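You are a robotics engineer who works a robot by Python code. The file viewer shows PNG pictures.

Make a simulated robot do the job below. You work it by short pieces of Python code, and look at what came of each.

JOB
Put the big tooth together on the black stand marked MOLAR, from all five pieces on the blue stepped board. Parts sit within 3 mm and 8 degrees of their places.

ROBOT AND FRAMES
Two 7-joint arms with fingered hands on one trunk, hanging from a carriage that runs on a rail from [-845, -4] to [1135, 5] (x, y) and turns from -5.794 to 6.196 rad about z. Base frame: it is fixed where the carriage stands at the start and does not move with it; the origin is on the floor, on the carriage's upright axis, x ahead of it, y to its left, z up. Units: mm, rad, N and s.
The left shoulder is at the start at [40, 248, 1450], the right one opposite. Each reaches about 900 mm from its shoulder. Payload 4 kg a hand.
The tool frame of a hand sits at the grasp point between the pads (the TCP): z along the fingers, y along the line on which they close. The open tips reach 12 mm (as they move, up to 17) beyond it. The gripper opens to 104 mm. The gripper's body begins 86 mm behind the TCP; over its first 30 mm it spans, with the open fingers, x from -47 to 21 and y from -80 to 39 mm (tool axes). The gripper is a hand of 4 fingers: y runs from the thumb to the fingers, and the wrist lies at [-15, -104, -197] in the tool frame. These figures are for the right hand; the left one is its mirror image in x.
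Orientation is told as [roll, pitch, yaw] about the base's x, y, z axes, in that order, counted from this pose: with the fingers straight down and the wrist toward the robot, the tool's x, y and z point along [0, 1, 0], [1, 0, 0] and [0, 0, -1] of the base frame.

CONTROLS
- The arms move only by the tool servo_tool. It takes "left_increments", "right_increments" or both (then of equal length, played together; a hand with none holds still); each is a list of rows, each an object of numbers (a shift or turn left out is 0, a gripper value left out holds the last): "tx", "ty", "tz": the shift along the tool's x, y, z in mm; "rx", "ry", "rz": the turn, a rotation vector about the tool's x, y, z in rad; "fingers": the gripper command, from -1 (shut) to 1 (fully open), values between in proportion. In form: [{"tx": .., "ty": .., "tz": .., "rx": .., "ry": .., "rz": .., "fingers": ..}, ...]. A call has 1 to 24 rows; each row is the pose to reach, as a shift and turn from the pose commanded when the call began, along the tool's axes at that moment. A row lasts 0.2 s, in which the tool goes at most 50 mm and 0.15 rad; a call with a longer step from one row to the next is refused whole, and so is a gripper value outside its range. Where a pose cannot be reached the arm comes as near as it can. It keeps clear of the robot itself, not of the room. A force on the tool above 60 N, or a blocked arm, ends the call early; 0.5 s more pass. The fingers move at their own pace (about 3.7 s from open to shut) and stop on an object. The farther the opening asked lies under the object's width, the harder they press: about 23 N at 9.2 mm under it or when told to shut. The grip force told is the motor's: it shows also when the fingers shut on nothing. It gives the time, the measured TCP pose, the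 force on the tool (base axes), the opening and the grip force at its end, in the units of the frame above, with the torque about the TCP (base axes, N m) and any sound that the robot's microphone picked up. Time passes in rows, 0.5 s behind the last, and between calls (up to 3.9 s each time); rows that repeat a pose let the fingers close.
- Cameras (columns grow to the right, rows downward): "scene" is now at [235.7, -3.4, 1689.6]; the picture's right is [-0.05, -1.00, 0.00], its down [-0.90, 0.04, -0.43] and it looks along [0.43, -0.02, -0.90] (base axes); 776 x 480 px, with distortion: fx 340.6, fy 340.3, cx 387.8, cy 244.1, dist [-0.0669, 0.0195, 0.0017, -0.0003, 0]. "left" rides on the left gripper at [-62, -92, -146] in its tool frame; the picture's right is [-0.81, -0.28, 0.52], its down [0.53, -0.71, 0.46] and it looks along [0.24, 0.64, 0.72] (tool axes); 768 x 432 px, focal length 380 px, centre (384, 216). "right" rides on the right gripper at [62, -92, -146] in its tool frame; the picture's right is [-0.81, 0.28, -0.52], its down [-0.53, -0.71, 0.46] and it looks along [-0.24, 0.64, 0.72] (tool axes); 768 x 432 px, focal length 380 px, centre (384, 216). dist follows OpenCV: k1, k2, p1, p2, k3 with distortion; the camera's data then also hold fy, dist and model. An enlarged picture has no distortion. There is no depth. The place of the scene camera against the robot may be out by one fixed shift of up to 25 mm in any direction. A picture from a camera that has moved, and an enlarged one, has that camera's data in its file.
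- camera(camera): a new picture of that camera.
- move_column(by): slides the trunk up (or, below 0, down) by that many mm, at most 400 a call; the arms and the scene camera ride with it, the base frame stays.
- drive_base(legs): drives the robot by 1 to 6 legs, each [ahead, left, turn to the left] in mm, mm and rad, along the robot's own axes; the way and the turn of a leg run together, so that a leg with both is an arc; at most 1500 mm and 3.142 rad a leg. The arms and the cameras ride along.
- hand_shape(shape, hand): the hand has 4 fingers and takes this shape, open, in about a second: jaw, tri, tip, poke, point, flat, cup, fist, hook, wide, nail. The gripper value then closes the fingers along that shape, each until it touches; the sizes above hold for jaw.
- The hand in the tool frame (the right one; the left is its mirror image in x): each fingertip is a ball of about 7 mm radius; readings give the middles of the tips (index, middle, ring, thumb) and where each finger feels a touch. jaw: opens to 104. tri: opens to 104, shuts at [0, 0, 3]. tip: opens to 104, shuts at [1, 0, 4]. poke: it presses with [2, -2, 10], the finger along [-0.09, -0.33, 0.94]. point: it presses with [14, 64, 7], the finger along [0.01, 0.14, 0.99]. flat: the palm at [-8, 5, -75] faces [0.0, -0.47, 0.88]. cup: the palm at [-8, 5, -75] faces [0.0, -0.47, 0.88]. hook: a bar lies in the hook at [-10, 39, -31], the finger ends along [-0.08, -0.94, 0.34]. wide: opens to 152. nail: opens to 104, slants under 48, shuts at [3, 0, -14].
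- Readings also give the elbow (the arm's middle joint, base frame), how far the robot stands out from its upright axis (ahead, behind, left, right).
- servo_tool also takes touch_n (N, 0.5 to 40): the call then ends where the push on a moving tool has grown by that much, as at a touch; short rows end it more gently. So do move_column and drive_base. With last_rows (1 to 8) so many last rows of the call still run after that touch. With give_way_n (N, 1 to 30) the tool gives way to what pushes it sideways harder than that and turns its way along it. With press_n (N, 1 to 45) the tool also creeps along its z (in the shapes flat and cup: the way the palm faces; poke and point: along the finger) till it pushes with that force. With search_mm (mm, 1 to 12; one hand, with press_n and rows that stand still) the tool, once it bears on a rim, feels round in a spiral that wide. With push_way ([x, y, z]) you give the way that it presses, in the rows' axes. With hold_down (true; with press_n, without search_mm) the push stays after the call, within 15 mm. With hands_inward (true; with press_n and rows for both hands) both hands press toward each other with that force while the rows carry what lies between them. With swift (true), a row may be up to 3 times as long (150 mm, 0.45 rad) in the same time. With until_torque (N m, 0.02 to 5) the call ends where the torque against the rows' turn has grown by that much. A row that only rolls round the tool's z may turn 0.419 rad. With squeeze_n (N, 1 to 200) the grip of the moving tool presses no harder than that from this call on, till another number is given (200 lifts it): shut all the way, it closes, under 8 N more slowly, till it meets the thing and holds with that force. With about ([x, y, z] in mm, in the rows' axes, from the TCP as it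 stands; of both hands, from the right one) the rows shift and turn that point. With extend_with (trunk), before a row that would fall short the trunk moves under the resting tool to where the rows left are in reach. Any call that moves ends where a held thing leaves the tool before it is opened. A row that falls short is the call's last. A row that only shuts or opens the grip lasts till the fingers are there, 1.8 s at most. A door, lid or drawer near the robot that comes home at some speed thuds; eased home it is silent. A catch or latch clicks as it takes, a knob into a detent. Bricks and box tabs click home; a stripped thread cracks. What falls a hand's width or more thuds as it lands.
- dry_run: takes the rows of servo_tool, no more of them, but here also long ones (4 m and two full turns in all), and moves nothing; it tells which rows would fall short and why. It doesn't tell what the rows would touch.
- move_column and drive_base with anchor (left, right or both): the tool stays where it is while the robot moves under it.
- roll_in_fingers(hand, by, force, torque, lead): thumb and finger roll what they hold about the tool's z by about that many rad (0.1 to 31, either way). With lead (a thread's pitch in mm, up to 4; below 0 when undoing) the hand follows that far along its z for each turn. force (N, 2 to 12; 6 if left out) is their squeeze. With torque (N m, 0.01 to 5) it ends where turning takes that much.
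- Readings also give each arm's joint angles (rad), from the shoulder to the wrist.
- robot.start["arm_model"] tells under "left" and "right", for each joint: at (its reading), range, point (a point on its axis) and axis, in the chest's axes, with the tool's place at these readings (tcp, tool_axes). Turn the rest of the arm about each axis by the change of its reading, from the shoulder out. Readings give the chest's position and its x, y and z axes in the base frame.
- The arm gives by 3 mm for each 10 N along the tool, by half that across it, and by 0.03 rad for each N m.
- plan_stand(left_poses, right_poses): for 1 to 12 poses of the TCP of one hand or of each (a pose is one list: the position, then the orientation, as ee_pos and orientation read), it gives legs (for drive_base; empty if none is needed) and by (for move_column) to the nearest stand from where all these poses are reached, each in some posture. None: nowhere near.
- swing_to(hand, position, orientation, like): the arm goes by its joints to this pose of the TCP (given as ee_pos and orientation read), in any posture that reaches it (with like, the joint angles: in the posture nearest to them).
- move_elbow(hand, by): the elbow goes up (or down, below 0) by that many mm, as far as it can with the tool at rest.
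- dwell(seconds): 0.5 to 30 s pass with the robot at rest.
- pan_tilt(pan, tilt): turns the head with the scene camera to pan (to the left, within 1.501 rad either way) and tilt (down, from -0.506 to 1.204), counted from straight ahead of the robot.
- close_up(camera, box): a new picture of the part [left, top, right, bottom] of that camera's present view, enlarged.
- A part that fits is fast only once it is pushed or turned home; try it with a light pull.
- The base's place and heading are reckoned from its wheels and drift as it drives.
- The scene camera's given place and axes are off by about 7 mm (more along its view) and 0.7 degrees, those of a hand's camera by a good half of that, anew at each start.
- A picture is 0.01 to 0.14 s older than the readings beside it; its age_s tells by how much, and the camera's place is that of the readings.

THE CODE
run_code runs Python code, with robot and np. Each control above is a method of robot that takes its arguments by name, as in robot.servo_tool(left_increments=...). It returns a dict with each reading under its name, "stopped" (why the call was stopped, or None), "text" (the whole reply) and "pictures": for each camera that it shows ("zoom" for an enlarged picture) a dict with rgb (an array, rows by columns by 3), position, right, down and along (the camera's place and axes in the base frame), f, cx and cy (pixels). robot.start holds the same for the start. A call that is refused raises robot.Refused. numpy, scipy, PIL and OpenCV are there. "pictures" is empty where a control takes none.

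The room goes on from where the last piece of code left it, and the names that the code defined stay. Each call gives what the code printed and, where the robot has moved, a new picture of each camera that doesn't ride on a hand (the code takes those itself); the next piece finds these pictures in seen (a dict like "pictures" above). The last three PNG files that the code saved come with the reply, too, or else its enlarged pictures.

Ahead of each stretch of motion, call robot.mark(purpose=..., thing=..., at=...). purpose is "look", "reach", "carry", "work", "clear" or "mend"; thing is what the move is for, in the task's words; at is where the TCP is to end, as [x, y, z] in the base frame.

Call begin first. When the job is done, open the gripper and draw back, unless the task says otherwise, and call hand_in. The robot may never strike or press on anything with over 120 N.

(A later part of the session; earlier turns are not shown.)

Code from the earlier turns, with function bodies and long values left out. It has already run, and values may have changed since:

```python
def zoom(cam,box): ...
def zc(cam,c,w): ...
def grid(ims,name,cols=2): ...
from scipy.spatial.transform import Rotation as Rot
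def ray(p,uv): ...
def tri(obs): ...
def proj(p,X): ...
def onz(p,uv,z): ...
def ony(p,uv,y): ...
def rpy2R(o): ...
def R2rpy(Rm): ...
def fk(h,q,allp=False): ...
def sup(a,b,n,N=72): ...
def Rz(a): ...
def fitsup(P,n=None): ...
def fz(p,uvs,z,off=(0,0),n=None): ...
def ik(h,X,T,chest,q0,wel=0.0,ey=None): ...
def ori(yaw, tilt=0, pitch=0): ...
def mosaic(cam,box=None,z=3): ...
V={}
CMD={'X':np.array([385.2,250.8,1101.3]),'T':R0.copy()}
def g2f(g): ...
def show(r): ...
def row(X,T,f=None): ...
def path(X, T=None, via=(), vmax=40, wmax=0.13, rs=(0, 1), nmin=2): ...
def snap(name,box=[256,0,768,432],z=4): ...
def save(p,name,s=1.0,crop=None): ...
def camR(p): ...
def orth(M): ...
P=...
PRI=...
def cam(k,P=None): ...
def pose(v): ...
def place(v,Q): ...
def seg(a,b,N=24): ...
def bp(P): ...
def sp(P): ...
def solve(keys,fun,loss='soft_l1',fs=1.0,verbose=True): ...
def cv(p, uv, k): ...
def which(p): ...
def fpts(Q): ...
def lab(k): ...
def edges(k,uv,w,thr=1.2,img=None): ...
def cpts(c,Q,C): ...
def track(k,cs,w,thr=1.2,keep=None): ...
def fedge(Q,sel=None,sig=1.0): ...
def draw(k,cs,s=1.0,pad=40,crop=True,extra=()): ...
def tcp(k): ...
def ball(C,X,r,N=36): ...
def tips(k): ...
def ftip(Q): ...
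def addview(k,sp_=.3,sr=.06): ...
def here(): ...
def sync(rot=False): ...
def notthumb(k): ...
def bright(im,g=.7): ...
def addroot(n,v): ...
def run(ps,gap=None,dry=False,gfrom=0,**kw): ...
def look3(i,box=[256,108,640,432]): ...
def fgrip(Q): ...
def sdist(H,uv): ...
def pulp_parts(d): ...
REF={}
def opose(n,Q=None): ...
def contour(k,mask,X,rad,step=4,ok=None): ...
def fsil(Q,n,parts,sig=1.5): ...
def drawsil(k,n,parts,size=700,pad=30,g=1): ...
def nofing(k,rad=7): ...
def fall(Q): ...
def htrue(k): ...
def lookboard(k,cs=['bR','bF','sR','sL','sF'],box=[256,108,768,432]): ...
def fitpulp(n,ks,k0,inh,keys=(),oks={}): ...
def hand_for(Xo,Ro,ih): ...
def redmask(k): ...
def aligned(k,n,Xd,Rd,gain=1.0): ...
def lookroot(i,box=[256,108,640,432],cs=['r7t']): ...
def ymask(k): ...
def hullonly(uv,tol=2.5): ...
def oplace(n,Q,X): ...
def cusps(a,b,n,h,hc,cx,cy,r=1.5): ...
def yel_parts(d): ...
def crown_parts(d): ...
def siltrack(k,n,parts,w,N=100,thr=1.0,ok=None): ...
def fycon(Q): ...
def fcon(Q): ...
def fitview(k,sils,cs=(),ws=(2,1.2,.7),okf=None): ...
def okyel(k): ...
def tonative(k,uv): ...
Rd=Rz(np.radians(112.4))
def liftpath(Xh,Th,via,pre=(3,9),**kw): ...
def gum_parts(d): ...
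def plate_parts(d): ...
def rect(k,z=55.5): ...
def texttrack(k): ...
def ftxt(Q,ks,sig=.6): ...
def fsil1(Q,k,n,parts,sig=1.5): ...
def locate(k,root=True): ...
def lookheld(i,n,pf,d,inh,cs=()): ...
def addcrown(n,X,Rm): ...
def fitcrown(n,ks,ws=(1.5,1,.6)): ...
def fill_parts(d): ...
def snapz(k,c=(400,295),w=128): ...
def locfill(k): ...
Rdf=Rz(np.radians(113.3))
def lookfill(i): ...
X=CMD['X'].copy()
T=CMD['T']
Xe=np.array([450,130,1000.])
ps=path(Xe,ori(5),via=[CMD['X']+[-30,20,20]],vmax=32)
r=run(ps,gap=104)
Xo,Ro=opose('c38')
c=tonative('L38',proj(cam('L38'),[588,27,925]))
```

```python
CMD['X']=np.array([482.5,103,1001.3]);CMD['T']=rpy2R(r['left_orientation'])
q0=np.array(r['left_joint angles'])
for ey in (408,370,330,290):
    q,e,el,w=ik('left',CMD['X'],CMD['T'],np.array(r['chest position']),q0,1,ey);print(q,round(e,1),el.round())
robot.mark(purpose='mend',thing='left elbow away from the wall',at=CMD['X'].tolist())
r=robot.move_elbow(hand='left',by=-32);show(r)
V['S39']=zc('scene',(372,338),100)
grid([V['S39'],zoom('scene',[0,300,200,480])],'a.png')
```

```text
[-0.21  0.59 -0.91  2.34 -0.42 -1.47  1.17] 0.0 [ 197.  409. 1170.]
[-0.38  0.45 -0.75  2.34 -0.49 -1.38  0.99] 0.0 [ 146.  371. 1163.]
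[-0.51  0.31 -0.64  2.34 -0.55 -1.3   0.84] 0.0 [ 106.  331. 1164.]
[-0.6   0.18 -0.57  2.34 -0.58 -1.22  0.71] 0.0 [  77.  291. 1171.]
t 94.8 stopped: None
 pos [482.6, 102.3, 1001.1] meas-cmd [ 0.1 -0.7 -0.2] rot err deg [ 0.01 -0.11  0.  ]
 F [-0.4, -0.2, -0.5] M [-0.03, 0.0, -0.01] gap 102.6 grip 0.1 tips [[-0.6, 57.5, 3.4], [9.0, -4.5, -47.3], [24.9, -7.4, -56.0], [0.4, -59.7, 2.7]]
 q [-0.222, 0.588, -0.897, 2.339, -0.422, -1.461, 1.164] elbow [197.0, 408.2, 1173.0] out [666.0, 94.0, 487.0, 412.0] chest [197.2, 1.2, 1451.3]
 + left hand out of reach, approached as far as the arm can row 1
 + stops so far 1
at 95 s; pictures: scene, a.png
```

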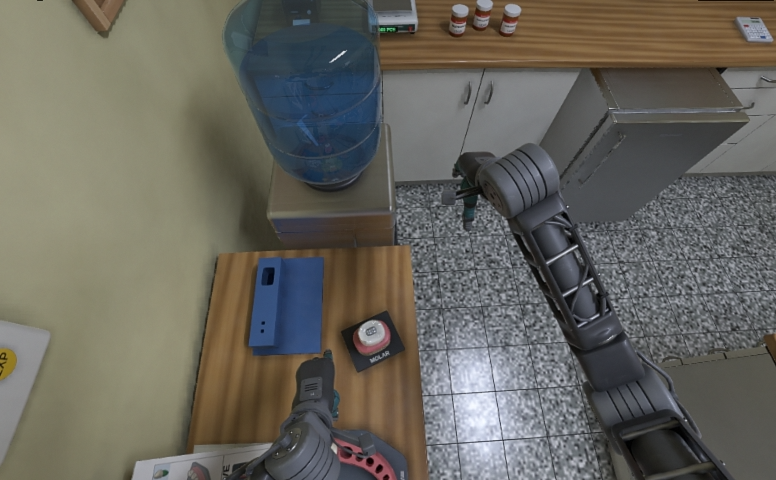

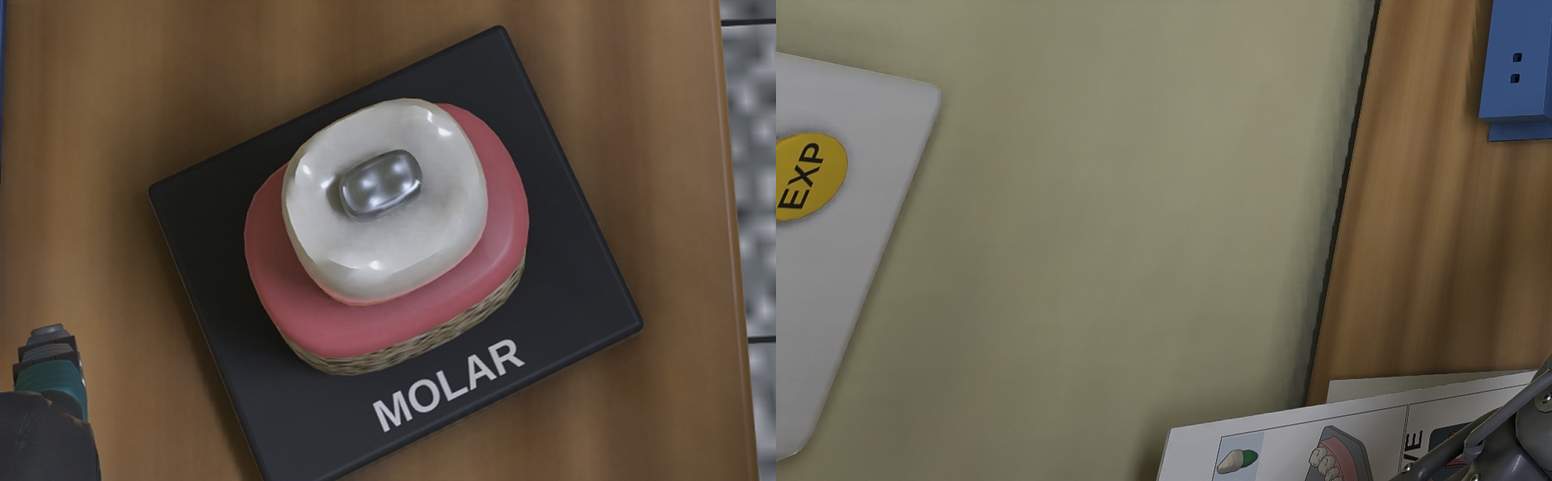

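```python
q,e,el,w=ik('left',CMD['X'],CMD['T'],np.array(r['chest position']),q0,1,345);print(q,e,el)
try:
    r=robot.swing_to(hand='left',position=[float(v) for v in CMD['X']],orientation=[float(v) for v in R2rpy(CMD['T'])],like=[float(v) for v in q]);show(r)
except robot.Refused as ex: print('refused',ex)
V['S40']=zc('scene',(372,338),100);P['vS40']=P['vS38'].copy();PRI['vS40']=PRI['vS38'];locate('S40',root=False)
grid([drawsil('S40','c38',crown_parts(P['cd']),size=600,pad=60),drawsil('S40','fN',fill_parts(P['fd']),size=600,pad=90),robot.camera(camera='left')['pictures']['left']],'a.png')
```

```text
[-0.46  0.36 -0.68  2.34 -0.53 -1.33  0.9 ] 0.001318604896167973 [ 119.64  346.2  1163.09]
t 96.0 stopped: None
 pos [483.0, 103.4, 1001.4] meas-cmd [0.5 0.4 0.1] rot err deg [ 0.04  0.12 -0.11]
 F [-0.1, 0.0, -0.9] M [0.01, -0.01, -0.01] gap 102.6 grip 0.1 tips [[-0.6, 57.5, 3.4], [9.0, -4.5, -47.3], [24.9, -7.4, -56.0], [0.4, -59.7, 2.7]]
 q [-0.483, 0.344, -0.658, 2.339, -0.529, -1.316, 0.873] elbow [116.8, 342.0, 1164.9] out [666.0, 161.0, 415.0, 412.0] chest [197.2, 1.3, 1451.2]
 + stops so far 1
rms 0.35 136
  vS40 [-0.92 -0.   -0.3   0.02  0.01 -0.09] +- [0.63 0.66 0.66 0.04 0.04 0.07]
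at 96 s; pictures: scene, a.png
```

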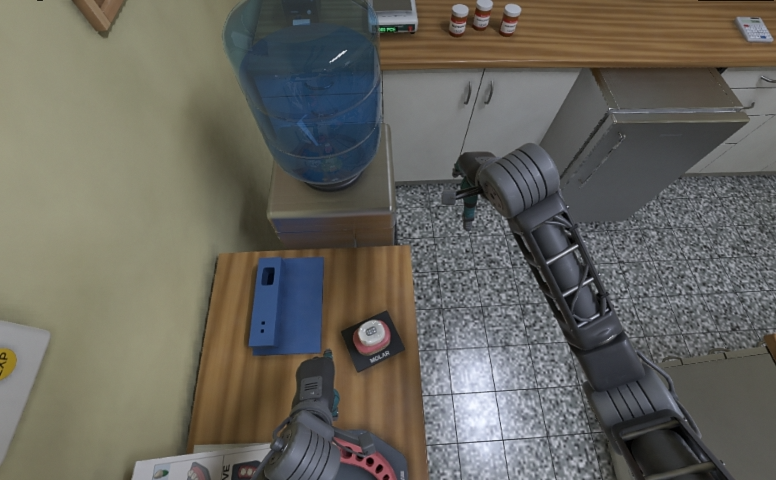

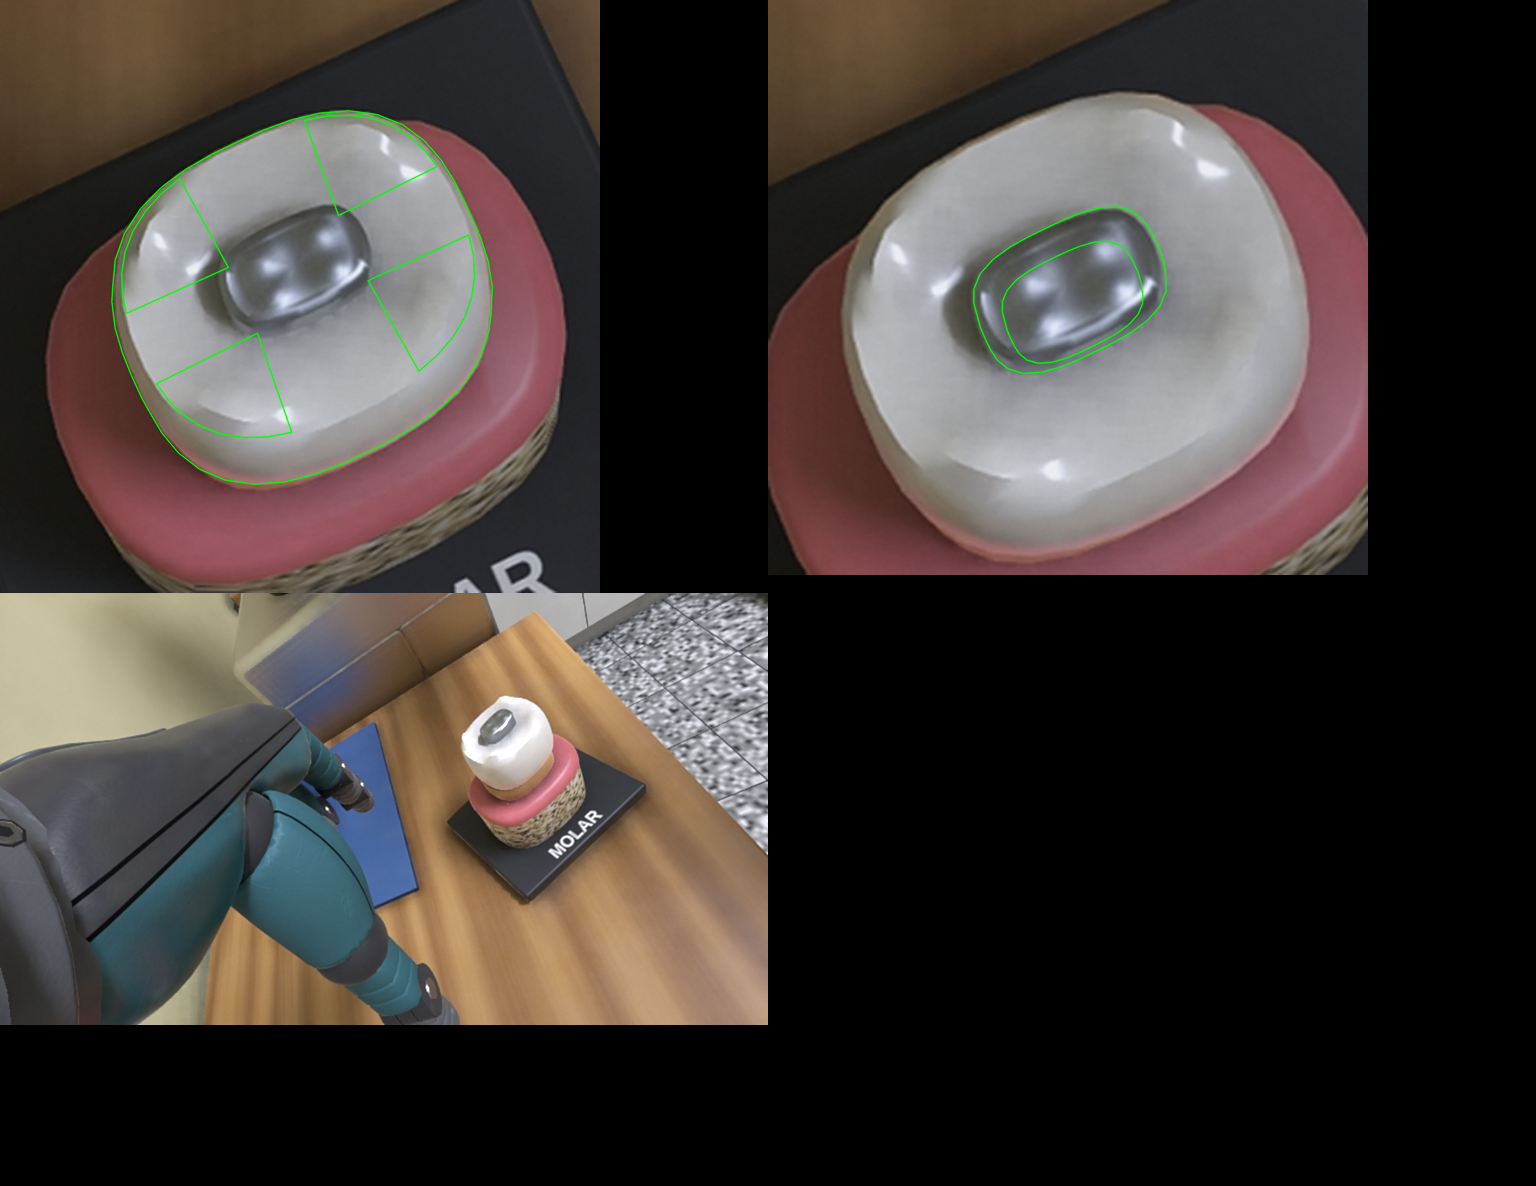

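Request:
hand_in()

```text
Handed in.
```

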